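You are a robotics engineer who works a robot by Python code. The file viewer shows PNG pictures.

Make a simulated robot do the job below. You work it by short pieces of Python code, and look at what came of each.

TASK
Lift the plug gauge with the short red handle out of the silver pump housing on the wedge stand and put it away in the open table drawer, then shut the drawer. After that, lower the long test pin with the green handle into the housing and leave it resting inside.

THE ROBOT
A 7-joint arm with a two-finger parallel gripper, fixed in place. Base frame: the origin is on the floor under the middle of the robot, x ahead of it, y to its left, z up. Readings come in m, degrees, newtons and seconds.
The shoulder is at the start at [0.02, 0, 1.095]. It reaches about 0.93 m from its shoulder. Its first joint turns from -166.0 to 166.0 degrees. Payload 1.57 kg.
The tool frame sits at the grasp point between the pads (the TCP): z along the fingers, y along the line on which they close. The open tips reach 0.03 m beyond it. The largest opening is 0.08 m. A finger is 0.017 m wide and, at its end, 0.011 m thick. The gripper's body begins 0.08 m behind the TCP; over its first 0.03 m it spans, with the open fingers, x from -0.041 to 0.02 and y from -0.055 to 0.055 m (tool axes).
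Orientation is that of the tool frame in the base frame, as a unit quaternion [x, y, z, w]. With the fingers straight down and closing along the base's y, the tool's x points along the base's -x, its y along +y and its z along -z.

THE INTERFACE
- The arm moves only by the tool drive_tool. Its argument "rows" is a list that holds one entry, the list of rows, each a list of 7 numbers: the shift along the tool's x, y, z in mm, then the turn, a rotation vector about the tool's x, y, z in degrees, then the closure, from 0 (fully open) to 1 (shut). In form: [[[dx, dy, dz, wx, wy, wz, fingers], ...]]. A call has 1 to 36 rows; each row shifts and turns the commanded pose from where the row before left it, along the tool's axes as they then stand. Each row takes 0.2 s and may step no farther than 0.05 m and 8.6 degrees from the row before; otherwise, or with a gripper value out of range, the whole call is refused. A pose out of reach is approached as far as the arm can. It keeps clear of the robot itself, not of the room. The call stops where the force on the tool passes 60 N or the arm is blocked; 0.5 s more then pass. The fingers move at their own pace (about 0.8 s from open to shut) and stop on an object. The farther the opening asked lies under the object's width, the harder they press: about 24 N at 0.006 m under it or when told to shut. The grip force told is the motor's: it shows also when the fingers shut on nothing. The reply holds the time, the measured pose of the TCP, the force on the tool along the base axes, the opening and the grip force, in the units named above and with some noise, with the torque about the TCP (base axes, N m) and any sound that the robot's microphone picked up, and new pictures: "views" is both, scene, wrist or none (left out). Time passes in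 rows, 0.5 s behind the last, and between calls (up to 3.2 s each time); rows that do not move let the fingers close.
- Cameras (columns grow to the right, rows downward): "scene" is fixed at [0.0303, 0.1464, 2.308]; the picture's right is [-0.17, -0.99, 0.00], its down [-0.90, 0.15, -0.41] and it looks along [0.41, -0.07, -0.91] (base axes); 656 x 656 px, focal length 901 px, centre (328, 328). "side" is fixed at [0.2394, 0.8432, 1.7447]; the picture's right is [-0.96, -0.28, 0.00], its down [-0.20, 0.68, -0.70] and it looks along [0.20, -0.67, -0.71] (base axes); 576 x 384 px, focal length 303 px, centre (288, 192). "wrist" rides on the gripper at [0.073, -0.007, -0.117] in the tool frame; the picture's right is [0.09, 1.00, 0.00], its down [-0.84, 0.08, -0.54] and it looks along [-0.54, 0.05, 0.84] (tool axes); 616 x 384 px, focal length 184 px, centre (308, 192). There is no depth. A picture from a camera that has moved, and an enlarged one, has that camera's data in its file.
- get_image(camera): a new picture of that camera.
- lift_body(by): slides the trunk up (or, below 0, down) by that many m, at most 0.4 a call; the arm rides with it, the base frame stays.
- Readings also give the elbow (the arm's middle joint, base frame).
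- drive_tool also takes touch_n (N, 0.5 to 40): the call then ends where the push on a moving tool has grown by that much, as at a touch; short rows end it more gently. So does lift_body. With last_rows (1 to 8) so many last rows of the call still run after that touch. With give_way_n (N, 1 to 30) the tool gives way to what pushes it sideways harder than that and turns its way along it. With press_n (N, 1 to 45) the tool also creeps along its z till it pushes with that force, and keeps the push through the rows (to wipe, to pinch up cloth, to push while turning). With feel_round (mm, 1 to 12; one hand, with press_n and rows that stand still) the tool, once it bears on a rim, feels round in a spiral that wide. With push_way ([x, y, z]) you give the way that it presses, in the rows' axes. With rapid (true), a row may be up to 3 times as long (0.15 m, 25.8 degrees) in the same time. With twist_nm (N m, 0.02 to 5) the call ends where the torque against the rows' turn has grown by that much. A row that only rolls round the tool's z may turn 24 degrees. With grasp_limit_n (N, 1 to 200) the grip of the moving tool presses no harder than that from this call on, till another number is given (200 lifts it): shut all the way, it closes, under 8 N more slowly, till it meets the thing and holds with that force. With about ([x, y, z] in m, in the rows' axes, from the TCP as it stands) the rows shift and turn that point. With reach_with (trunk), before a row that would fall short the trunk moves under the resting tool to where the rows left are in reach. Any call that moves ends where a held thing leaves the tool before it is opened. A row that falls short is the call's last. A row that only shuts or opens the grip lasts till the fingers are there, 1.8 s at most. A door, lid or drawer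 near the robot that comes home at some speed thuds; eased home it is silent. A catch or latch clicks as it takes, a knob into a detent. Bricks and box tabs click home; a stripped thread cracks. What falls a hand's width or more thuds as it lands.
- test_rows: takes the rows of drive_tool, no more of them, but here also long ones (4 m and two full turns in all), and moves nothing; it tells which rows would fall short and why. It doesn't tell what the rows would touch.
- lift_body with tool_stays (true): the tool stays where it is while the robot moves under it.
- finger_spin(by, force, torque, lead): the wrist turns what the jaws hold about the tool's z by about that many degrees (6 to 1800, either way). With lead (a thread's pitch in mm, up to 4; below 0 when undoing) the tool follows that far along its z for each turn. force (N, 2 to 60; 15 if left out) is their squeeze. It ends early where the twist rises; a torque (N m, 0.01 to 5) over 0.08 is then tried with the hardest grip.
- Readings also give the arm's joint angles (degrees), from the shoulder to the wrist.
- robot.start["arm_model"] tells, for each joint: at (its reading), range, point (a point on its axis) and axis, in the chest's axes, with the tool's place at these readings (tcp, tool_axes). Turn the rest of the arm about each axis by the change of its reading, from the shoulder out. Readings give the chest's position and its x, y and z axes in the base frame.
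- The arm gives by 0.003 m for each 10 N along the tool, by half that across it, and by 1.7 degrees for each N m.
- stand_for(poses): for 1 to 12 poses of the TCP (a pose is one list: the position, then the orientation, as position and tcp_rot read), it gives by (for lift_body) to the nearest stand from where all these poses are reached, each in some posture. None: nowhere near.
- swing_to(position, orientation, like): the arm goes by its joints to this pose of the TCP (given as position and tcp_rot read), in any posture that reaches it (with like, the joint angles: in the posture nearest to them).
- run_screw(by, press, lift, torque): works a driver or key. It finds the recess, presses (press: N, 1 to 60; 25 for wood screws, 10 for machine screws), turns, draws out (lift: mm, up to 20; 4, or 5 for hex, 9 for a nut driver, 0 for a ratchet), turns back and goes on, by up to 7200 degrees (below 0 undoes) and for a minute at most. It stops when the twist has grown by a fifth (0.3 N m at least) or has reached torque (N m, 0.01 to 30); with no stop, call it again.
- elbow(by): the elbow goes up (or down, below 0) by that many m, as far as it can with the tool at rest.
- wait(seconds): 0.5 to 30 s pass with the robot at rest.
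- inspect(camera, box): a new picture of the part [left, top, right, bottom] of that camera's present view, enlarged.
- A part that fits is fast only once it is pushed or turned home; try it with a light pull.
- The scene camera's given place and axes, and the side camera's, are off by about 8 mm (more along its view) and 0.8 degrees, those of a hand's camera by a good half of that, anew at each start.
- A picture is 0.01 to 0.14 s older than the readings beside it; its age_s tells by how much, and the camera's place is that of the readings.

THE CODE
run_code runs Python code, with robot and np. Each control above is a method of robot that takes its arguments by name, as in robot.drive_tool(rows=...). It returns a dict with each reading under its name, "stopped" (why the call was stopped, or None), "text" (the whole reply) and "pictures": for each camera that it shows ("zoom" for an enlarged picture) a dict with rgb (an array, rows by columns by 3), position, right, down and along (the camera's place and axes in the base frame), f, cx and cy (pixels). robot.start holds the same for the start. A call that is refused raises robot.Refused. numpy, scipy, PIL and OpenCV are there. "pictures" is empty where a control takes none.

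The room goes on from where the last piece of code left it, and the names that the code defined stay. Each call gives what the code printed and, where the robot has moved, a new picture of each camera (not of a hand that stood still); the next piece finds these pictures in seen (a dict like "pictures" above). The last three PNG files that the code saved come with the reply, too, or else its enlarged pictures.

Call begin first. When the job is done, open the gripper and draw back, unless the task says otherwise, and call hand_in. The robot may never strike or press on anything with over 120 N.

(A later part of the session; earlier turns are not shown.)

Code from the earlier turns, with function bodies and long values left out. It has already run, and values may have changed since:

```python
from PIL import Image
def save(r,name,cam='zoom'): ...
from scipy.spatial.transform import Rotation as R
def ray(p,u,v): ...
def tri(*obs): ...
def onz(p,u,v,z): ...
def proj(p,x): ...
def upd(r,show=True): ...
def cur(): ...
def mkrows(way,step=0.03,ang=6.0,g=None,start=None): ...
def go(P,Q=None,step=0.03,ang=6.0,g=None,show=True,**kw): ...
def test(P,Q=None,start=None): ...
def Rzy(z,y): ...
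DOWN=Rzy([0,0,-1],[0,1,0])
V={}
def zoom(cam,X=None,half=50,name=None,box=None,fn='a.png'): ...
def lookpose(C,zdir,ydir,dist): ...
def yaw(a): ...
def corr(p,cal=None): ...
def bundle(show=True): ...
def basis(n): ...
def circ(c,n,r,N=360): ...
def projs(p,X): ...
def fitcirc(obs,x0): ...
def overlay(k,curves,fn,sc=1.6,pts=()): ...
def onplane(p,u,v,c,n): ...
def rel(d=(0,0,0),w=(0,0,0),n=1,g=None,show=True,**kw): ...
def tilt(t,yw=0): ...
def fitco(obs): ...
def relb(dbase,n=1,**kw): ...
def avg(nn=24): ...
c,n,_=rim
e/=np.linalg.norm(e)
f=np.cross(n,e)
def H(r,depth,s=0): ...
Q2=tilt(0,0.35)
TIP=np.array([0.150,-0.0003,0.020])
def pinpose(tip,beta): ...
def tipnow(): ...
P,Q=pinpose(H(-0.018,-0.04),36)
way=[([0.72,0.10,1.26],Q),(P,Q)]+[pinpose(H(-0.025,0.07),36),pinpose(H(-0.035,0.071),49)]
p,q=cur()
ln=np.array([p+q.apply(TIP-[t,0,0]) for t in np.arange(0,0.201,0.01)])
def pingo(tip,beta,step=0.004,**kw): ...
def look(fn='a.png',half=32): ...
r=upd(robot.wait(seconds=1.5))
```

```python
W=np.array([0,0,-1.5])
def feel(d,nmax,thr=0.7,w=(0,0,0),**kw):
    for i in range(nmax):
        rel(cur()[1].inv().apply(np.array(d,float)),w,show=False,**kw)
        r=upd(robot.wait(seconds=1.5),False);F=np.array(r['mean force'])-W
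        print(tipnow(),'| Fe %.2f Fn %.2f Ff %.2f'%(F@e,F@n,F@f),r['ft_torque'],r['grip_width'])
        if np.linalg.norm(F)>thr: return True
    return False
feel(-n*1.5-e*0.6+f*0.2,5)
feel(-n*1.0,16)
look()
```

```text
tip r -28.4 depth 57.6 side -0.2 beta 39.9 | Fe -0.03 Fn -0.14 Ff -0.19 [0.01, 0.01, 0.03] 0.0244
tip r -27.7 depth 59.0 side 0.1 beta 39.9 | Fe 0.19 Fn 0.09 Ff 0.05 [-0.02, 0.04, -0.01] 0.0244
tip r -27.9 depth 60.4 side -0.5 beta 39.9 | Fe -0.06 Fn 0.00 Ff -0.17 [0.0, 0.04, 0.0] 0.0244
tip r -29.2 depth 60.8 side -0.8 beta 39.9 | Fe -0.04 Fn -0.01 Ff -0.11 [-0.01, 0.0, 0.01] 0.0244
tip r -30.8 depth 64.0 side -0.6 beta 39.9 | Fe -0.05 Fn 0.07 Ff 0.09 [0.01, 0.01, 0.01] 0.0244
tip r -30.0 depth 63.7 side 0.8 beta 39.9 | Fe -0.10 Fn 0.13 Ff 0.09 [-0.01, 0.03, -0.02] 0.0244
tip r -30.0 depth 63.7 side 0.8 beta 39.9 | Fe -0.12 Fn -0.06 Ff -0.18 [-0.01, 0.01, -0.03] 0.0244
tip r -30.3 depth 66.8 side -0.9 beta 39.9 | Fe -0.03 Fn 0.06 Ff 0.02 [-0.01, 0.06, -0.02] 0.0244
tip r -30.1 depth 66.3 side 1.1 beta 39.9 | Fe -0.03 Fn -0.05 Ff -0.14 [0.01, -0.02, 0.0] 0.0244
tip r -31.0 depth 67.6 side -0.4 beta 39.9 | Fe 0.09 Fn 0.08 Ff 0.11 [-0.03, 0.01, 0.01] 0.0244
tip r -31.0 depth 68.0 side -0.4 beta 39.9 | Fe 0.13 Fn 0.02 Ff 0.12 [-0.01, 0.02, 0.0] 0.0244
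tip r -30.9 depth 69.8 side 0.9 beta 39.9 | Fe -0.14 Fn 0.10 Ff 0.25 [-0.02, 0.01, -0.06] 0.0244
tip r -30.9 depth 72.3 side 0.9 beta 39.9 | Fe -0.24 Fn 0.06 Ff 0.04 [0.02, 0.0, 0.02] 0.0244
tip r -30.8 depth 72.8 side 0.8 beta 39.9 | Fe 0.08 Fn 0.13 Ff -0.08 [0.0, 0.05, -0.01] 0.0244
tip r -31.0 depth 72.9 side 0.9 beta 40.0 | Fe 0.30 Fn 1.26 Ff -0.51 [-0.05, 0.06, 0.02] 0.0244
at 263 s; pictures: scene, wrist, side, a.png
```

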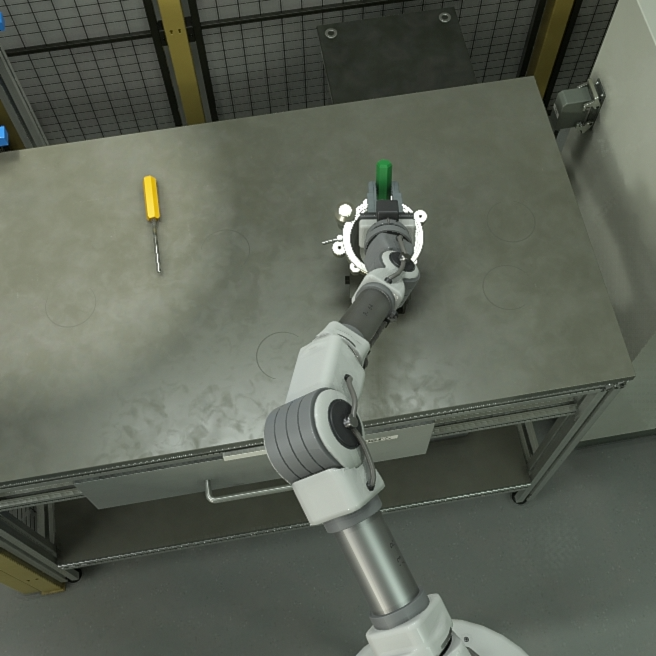

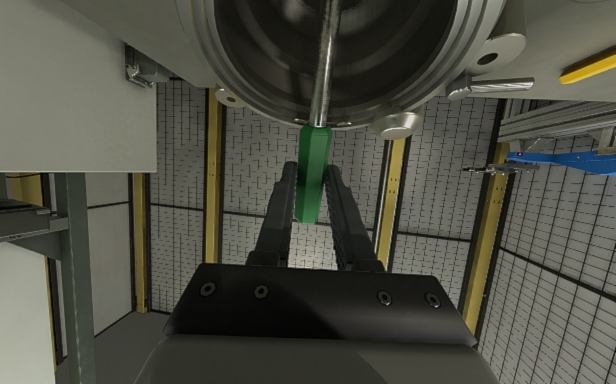

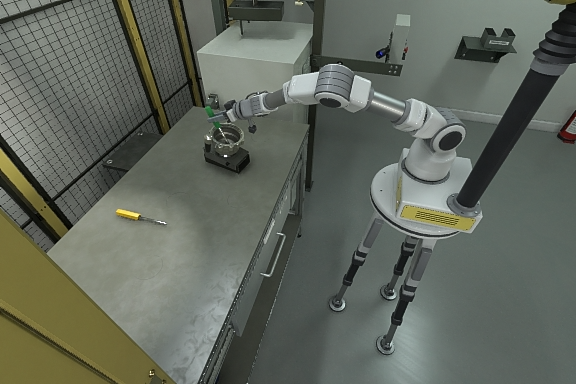

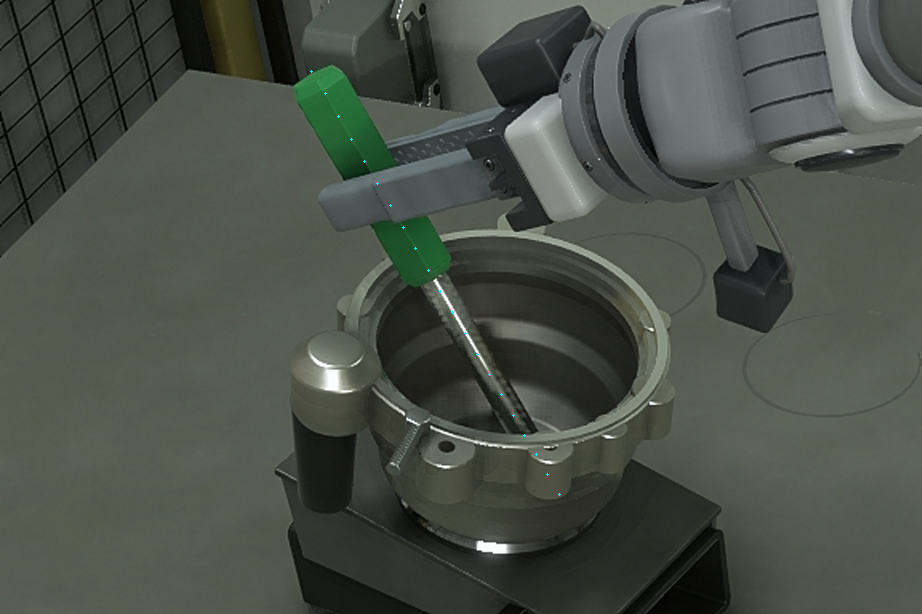

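```python
relb(n*2.0,show=False)
r=upd(robot.wait(seconds=1.5),False);print(tipnow(),np.array(r['mean force'])-W)
feel(-e*1.0,10)
look()
```

```text
tip r -30.8 depth 71.5 side -0.1 beta 40.0 [0.   0.12 0.11]
tip r -31.1 depth 71.6 side -0.4 beta 40.0 | Fe 0.12 Fn -0.08 Ff -0.03 [-0.03, 0.03, 0.0] 0.0244
tip r -31.1 depth 71.6 side -0.4 beta 40.0 | Fe 0.17 Fn 0.04 Ff 0.02 [-0.01, 0.03, -0.02] 0.0244
tip r -33.4 depth 71.3 side 0.7 beta 40.0 | Fe 0.12 Fn -0.16 Ff 0.01 [-0.02, 0.01, 0.01] 0.0244
tip r -34.1 depth 71.1 side 0.7 beta 40.0 | Fe -0.12 Fn -0.24 Ff -0.13 [0.01, 0.01, -0.01] 0.0244
tip r -35.7 depth 71.1 side 0.4 beta 40.0 | Fe -0.12 Fn -0.15 Ff -0.12 [0.01, -0.04, 0.01] 0.0244
tip r -36.1 depth 70.2 side 1.0 beta 39.7 | Fe 0.38 Fn 0.18 Ff 0.11 [-0.04, -0.04, 0.0] 0.0244
tip r -36.3 depth 70.7 side -0.1 beta 39.8 | Fe 1.81 Fn 1.03 Ff 0.54 [0.09, -0.16, -0.05] 0.0244
at 279 s; pictures: scene, wrist, side, a.png
```

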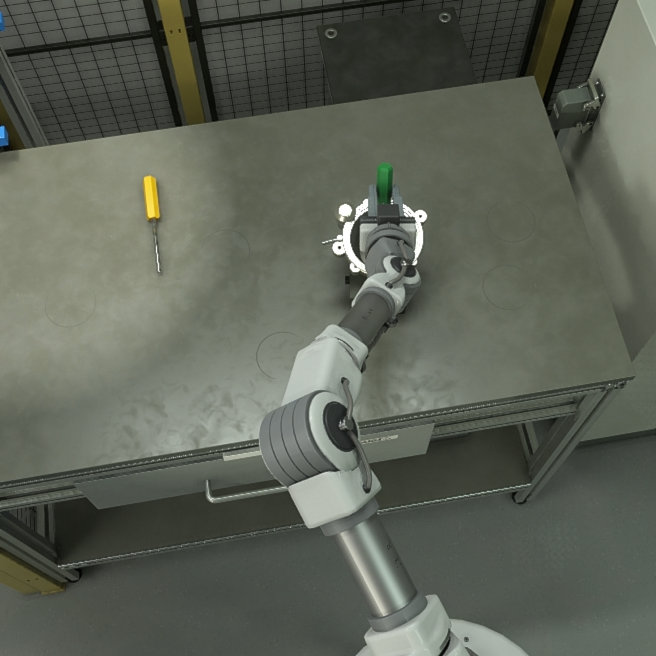

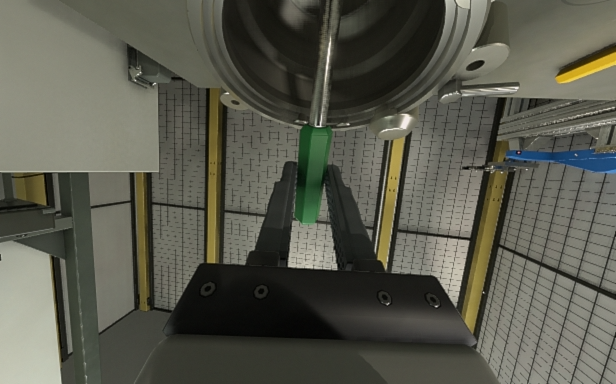

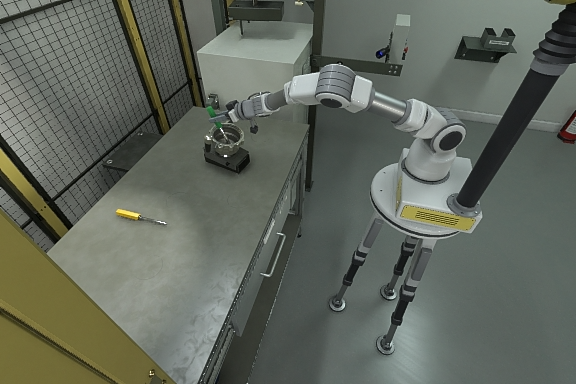

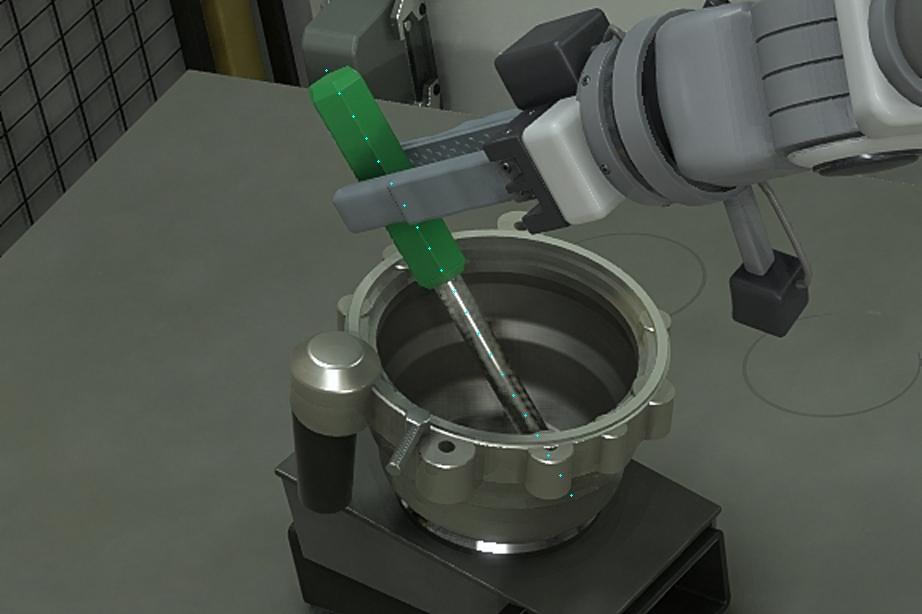

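```python
relb(e*2.2,show=False)
r=upd(robot.wait(seconds=1.5),False);print(tipnow(),np.array(r['mean force'])-W)
hit=feel([0,0,0],3,w=(0,1.3,0),about=[float(x) for x in TIP])
if not hit: feel([0,0,0],14,w=(0,0.5,0),about=[float(x) for x in TIP])
look()
zoom('wrist',box=[230,70,400,176],name='w24',fn='b.png')
```

```text
tip r -34.5 depth 70.8 side 0.3 beta 40.0 [ 0.09  0.09 -0.13]
tip r -34.8 depth 70.4 side 0.1 beta 40.9 | Fe -0.06 Fn 0.18 Ff -0.02 [-0.03, 0.0, -0.02] 0.0244
tip r -36.1 depth 71.4 side -0.5 beta 42.6 | Fe -0.02 Fn 0.09 Ff 0.22 [-0.01, 0.01, -0.03] 0.0244
tip r -35.9 depth 70.8 side -0.1 beta 43.8 | Fe 0.03 Fn -0.01 Ff -0.14 [-0.02, 0.03, -0.01] 0.0244
tip r -35.6 depth 71.6 side 0.7 beta 44.3 | Fe 0.14 Fn 0.11 Ff -0.06 [0.03, 0.03, 0.02] 0.0244
tip r -34.9 depth 69.6 side -1.0 beta 44.8 | Fe 0.05 Fn -0.22 Ff -0.01 [0.0, 0.0, -0.05] 0.0244
tip r -35.2 depth 70.5 side -0.6 beta 45.3 | Fe 0.02 Fn 0.05 Ff -0.23 [0.01, 0.04, 0.02] 0.0244
tip r -34.2 depth 69.9 side -0.6 beta 46.0 | Fe -0.70 Fn 0.37 Ff -0.35 [0.03, 0.04, 0.0] 0.0244
at 296 s; pictures: scene, wrist, side, a.png, b.png
```

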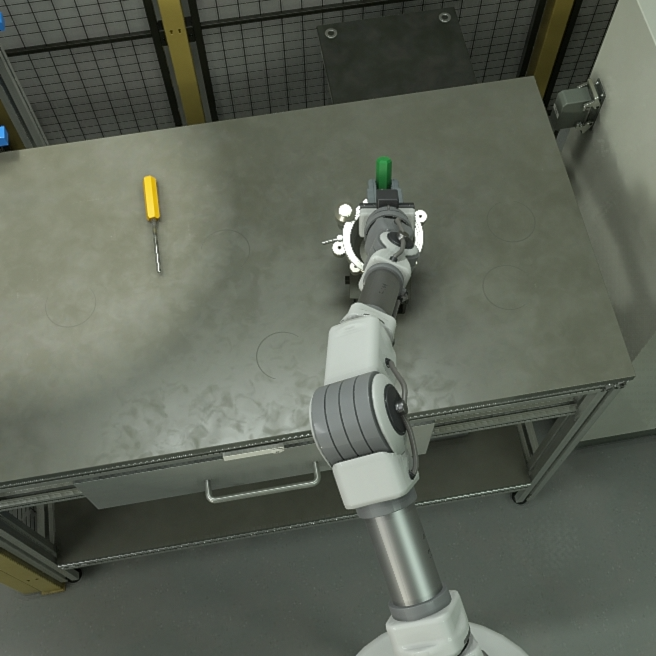

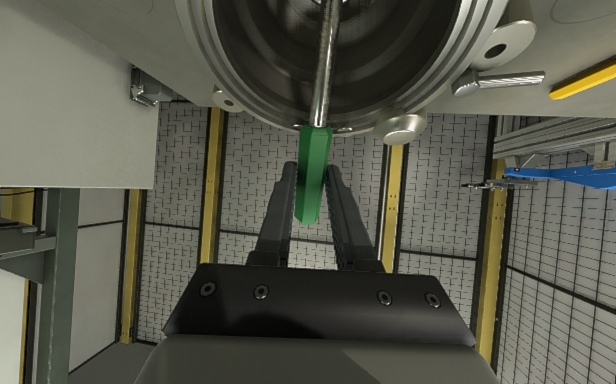

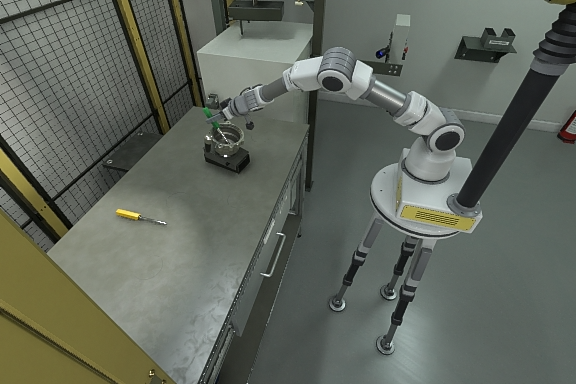

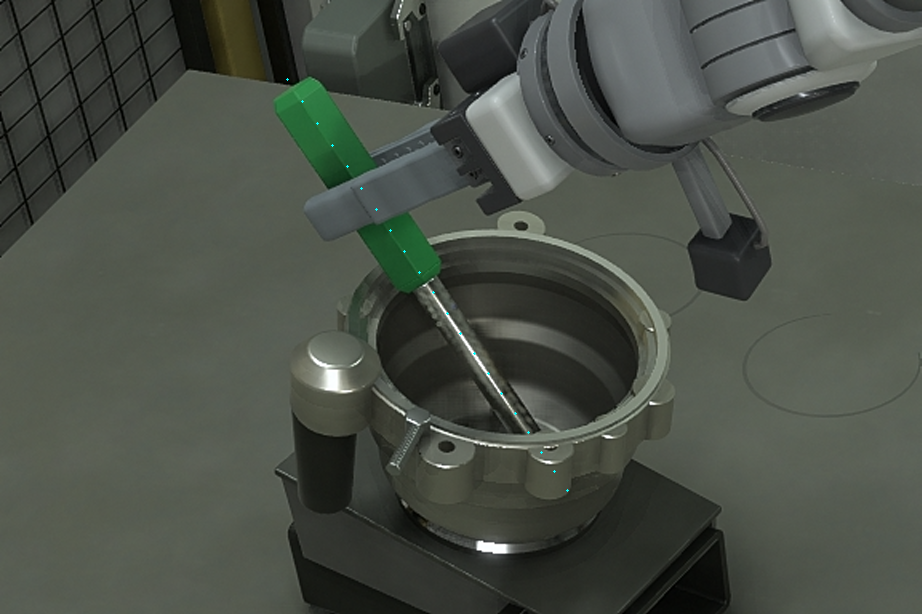

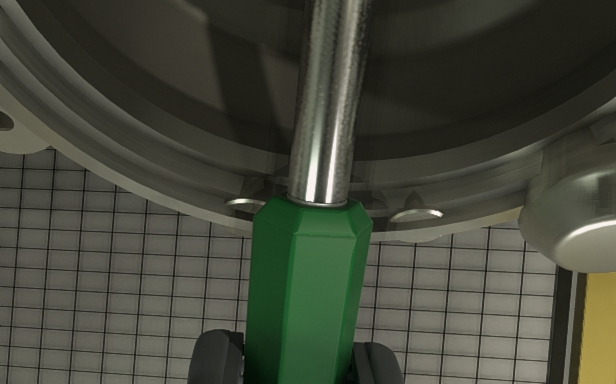

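```python
for i in range(7):
    rel((0.8,0,0),show=False)
    r=upd(robot.wait(seconds=1.5),False);F=np.array(r['mean force'])-W
    Ft=cur()[1].inv().apply(F)
    print(tipnow(),'| F tool',Ft,r['mean force'],r['ft_torque'])
    if Ft[0]<-1.0 or np.linalg.norm(F)>3: break
look()
```

```text
tip r -35.8 depth 71.4 side 0.6 beta 45.8 | F tool [ 0.0323  0.0605 -0.052 ] [-0.05, 0.07, -1.5] [-0.02, 0.02, 0.03]
tip r -37.3 depth 72.3 side 1.4 beta 45.9 | F tool [-0.8976  0.2404 -0.4331] [0.15, 0.22, -0.51] [-0.02, 0.03, -0.02]
tip r -37.3 depth 72.4 side 1.4 beta 45.9 | F tool [-3.8142  0.0058 -1.2596] [0.95, -0.15, 2.4] [-0.01, 0.09, -0.01]
at 303 s; pictures: scene, wrist, side, a.png
```

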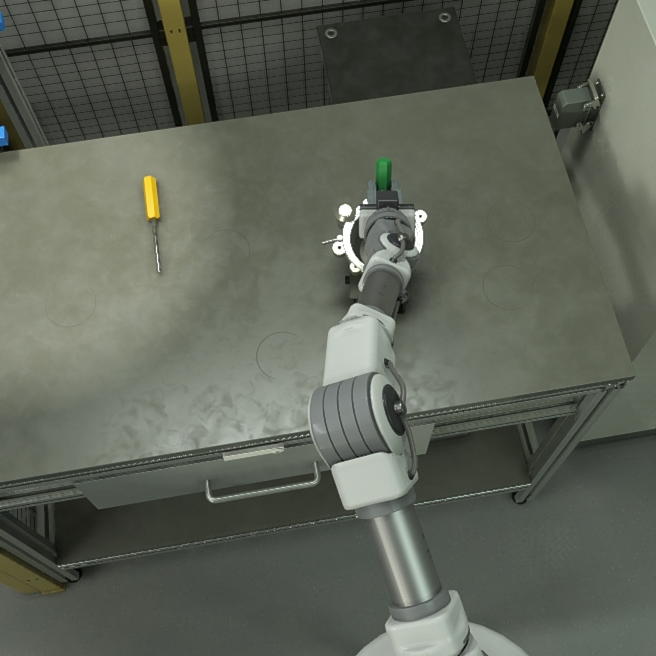

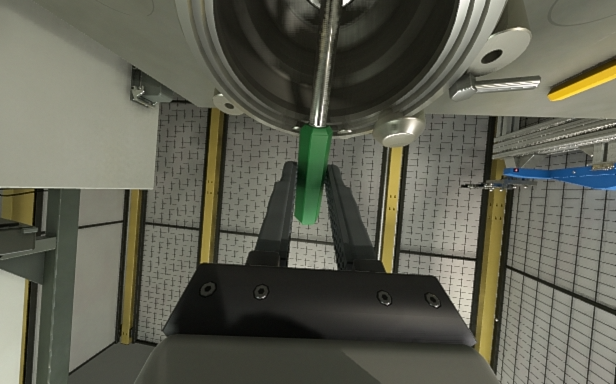

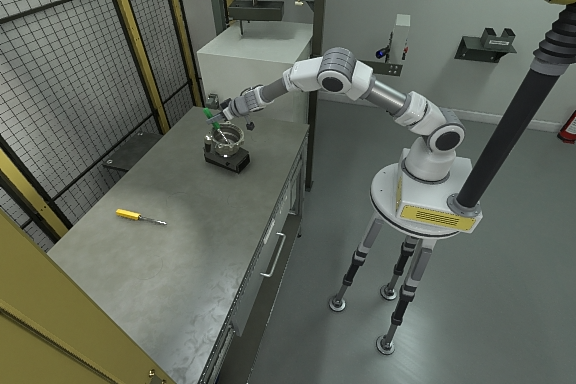

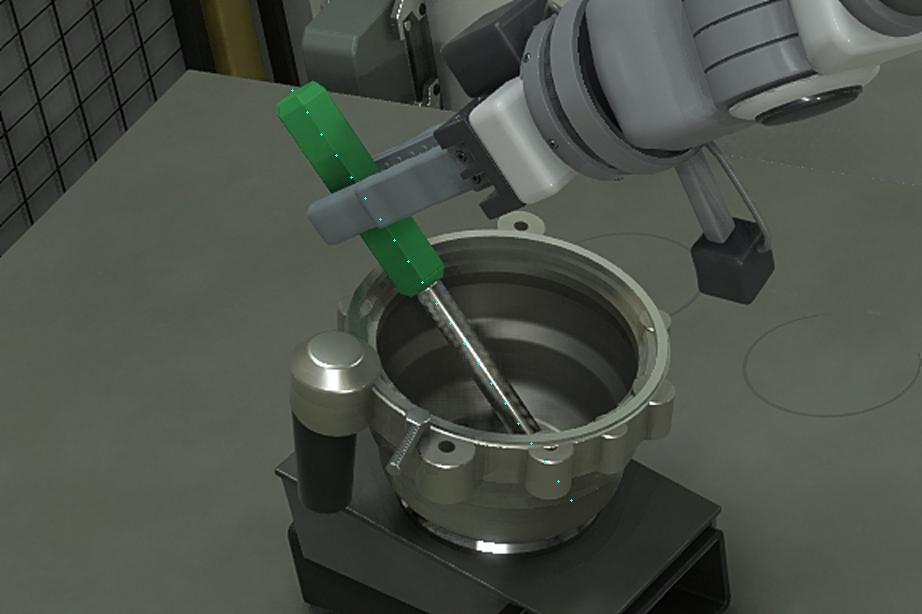

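```python
rel((-0.7,0,0),show=False)
r=upd(robot.wait(seconds=1),False);print(tipnow(),r['mean force'])
rel(g=0.61,n=5)
r=upd(robot.wait(seconds=3));print(r['text'])
look()
zoom('wrist',box=[180,60,450,228],name='w25',fn='b.png')
```

```text
tip r -37.3 depth 72.4 side 1.4 beta 45.9 [0.8, -0.3, 1.14]
t 305.2 pos [ 0.7956 -0.0659  1.1103] q [ 0.074  0.872 -0.042  0.482] F [0.5, 0.1, 0.8] T [-0.02, 0.03, 0.0] w 0.0313 0.2 J [-15.5, 58.1, -32.1, 77.2, -43.1, -12.3, 68.7] stop None
t 308.2 pos [ 0.7957 -0.0659  1.1103] q [ 0.074  0.872 -0.042  0.482] F [-0.7, 0.7, -0.2] T [0.0, 0.02, -0.01] w 0.0313 0.0 J [-15.5, 58.1, -32.0, 77.2, -43.1, -12.3, 68.7] stop None
time: 308.2
position: [0.7957, -0.0659, 1.1103]
tcp_rot: [0.074, 0.872, -0.042, 0.482]
wrist_force: [-0.7, 0.7, -0.2]
mean force: [-0.04, -0.04, -0.12]
ft_torque: [0.0, 0.02, -0.01]
grip_width: 0.0313
grip_force: 0.0
joint angles: [-15.5, 58.1, -32.0, 77.2, -43.1, -12.3, 68.7]
elbow: [0.3332, 0.0656, 1.4058]
trunk travel left (down, up): [-0.422, 0.058]
chest position: [-0.0011, -0.0003, 1.2423]
chest axes: [[1.0, 0.0, 0.0], [0.0, 1.0, 0.0], [0.0, 0.0, 1.0]]
at 308 s; pictures: scene, wrist, side, a.png, b.png
```

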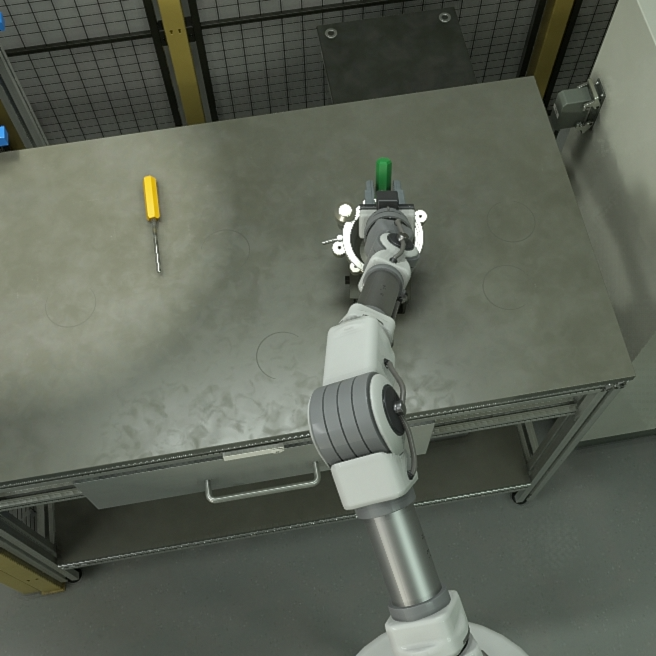

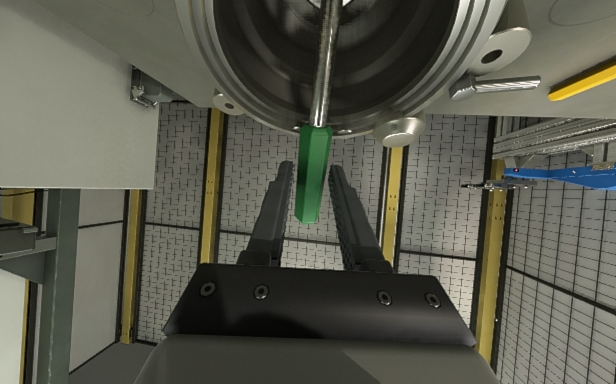

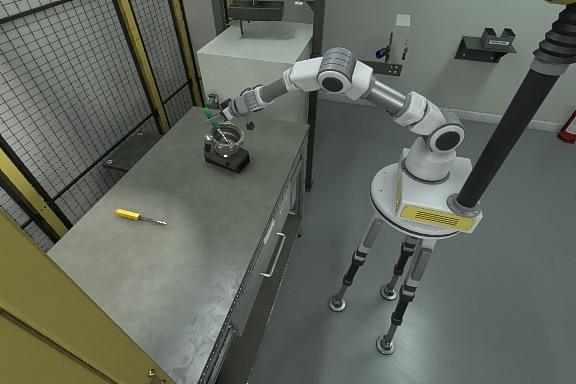

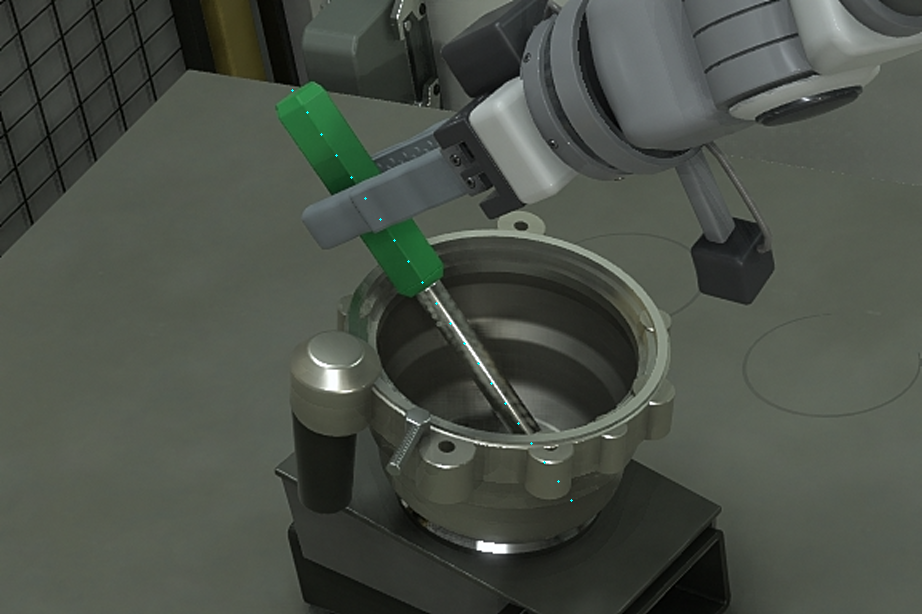

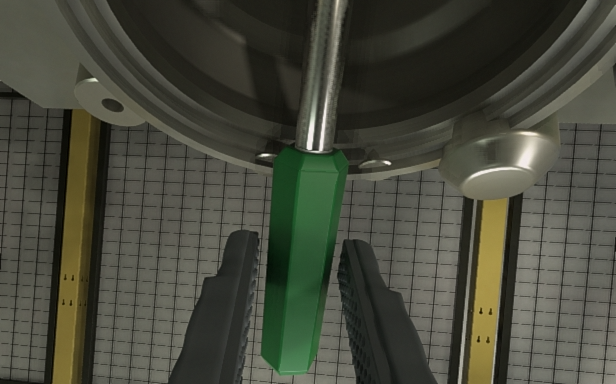

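```python
def gcent(z):
    a=z['rgb'].astype(int);m=(a[...,1]>a[...,0]+25)&(a[...,1]>a[...,2]+15);ys,xs=np.nonzero(m);return xs.mean(),ys.mean(),m.sum()
g0=gcent(V['w25'])
upd(robot.wait(seconds=20))
g1=gcent(zoom('wrist',box=[180,60,450,228],name='w26',fn=None));print(g0,g1)
if abs(g0[0]-g1[0])<3 and abs(g0[1]-g1[1])<3:
    rel(g=0.35,n=4)
    rel((0,0,-80),n=10)
    go([0.58,-0.03,1.27],tilt(25),step=0.02,g=0.0)
    go([0.48,0.12,1.30],DOWN,step=0.025)
    upd(robot.wait(seconds=1))
    zoom('scene',box=[305,150,465,310],name='s8',fn='a.png')
    zoom('side',[0.775,-0.06,1.04],36,'d20',fn='b.png')
```

```text
t 328.2 pos [ 0.7957 -0.0659  1.1103] q [ 0.074  0.872 -0.042  0.482] F [-0.1, 0.2, 0.0] T [0.02, 0.01, 0.0] w 0.0313 0.0 J [-15.5, 58.1, -32.1, 77.2, -43.1, -12.3, 68.7] stop None
(np.float64(301.2786543852623), np.float64(254.55394473368042), np.int64(12485)) (np.float64(301.1839663785584), np.float64(254.5642692887162), np.int64(12611))
t 329.8 pos [ 0.7957 -0.0659  1.1103] q [ 0.074  0.872 -0.042  0.482] F [-0.6, -0.2, -0.9] T [0.01, 0.0, -0.01] w 0.052 0.0 J [-15.5, 58.1, -32.1, 77.2, -43.1, -12.3, 68.7] stop None
t 332.3 pos [ 0.7303 -0.0557  1.1543] q [ 0.074  0.872 -0.042  0.482] F [0.1, -0.3, 0.0] T [-0.01, -0.03, -0.03] w 0.052 0.1 J [-26.2, 48.7, -41.8, 95.1, -38.4, -18.4, 65.3] stop None
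t 335.0 pos [ 0.5782 -0.0273  1.2693] q [ 0.     0.976 -0.002  0.217] F [-0.5, 0.1, -0.2] T [-0.02, -0.01, 0.01] w 0.0801 0.0 J [42.3, 23.9, 51.1, 96.5, -28.3, 45.0, 18.5] stop None
t 337.1 pos [0.4808 0.1204 1.3007] q [ 0.003  1.     0.001 -0.001] F [0.4, -0.7, 0.2] T [0.01, 0.04, 0.0] w 0.0801 0.1 J [24.8, 24.5, 54.2, 87.2, -19.9, 78.6, 31.2] stop None
t 338.1 pos [0.4813 0.12   1.3008] q [ 0.004  1.     0.002 -0.001] F [0.1, 0.8, 0.1] T [0.01, 0.01, -0.04] w 0.0801 0.1 J [24.8, 24.6, 54.1, 87.0, -19.9, 78.7, 31.2] stop None
at 338 s; pictures: scene, wrist, side, a.png, b.png
```

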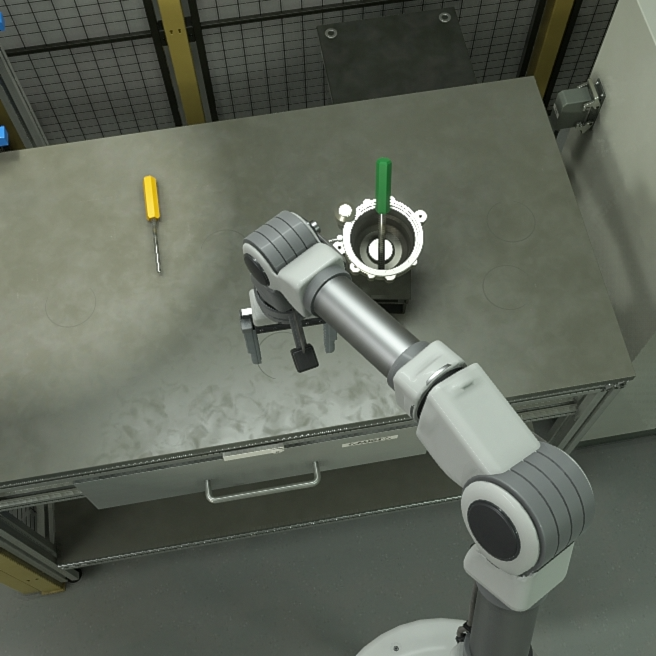

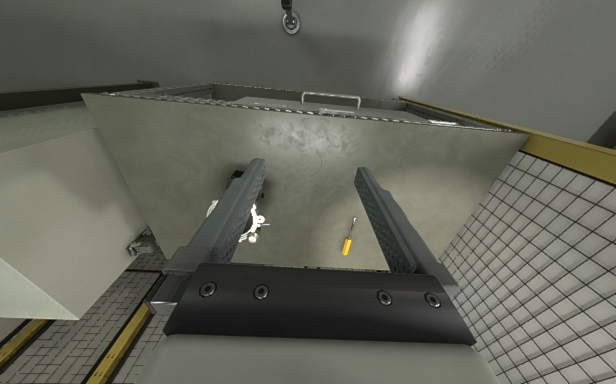

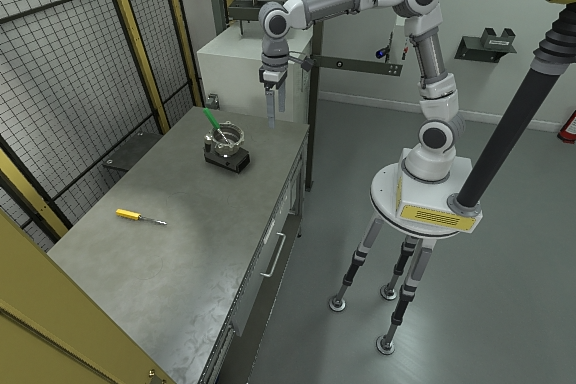

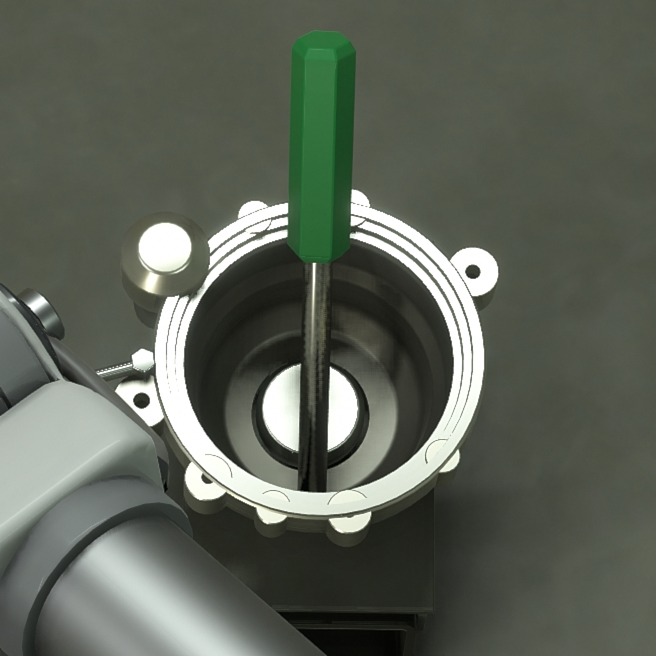

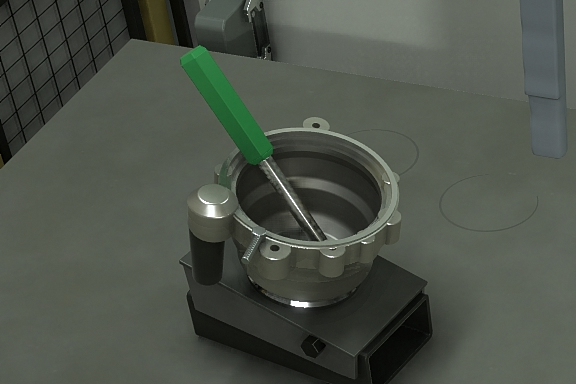

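```python
g0=gcent(V['s8'])
upd(robot.wait(seconds=20))
print(g0,gcent(zoom('scene',box=[305,150,465,310],name='s9',fn=None)))
z=zoom('scene',box=[190,420,330,560],name='s10',fn=None)
Image.fromarray(np.hstack([V['s6']['rgb'],z['rgb']])).save('a.png')
```

```text
t 358.1 pos [0.4818 0.1193 1.3013] q [ 0.004  1.     0.002 -0.001] F [1.3, -0.9, -0.5] T [0.01, 0.05, 0.01] w 0.0801 0.2 J [24.8, 24.6, 54.1, 87.0, -19.9, 78.7, 31.2] stop None
(np.float64(320.4664671085454), np.float64(144.6040196707291), np.int64(14031)) (np.float64(320.47444943339747), np.float64(144.583850046326), np.int64(14031))
at 358 s; pictures: scene, wrist, side, a.png
```

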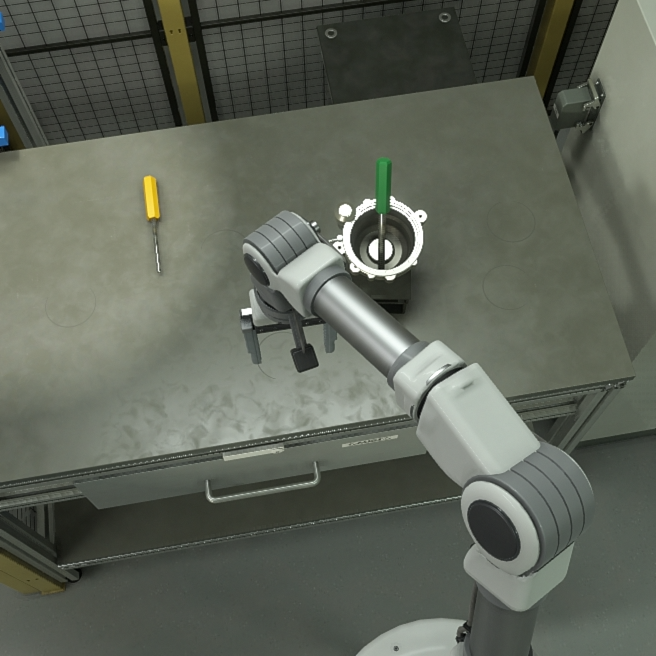

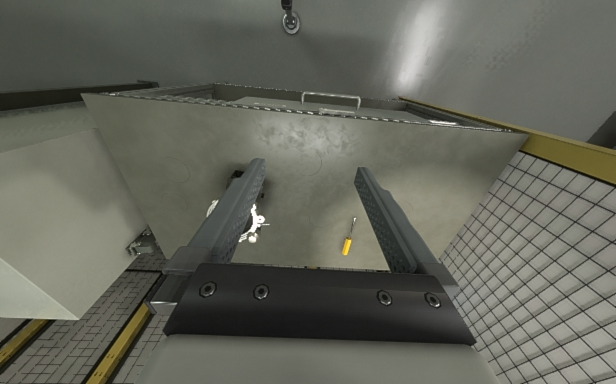

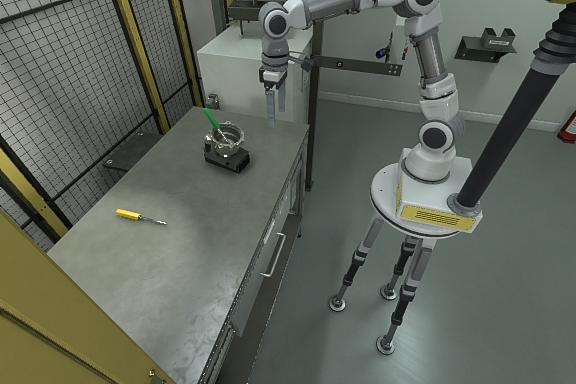

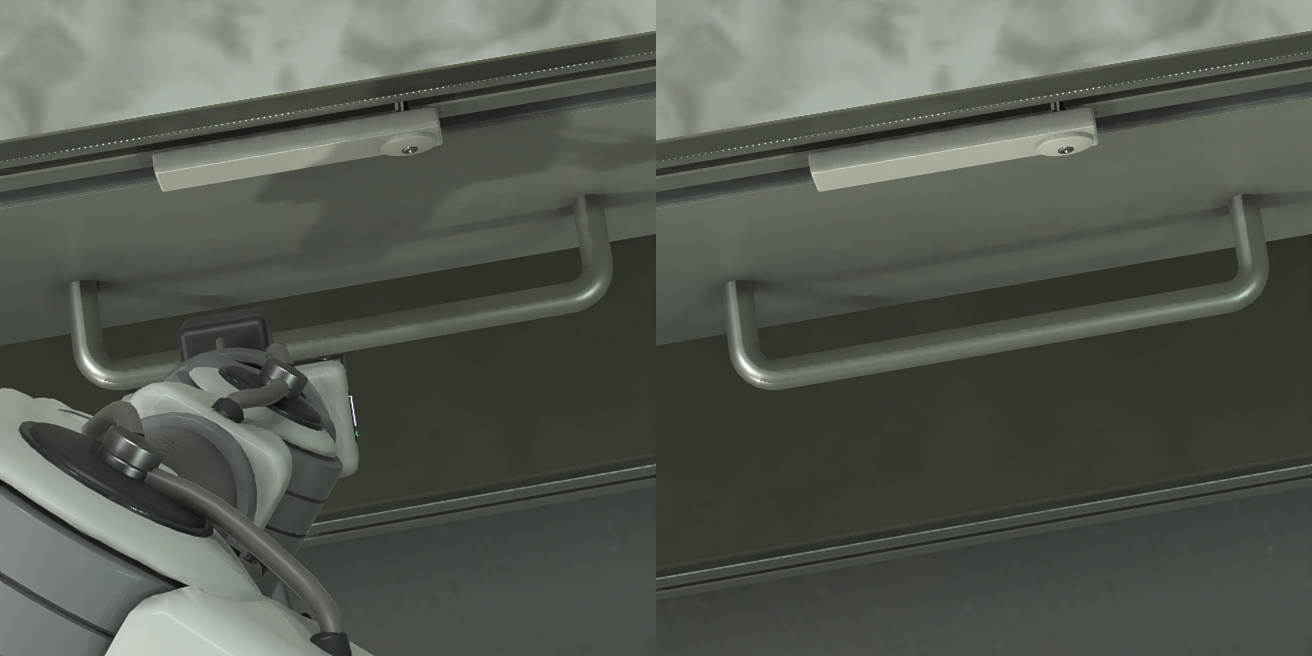

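Request:
hand_in()

```text
Handed in.
```

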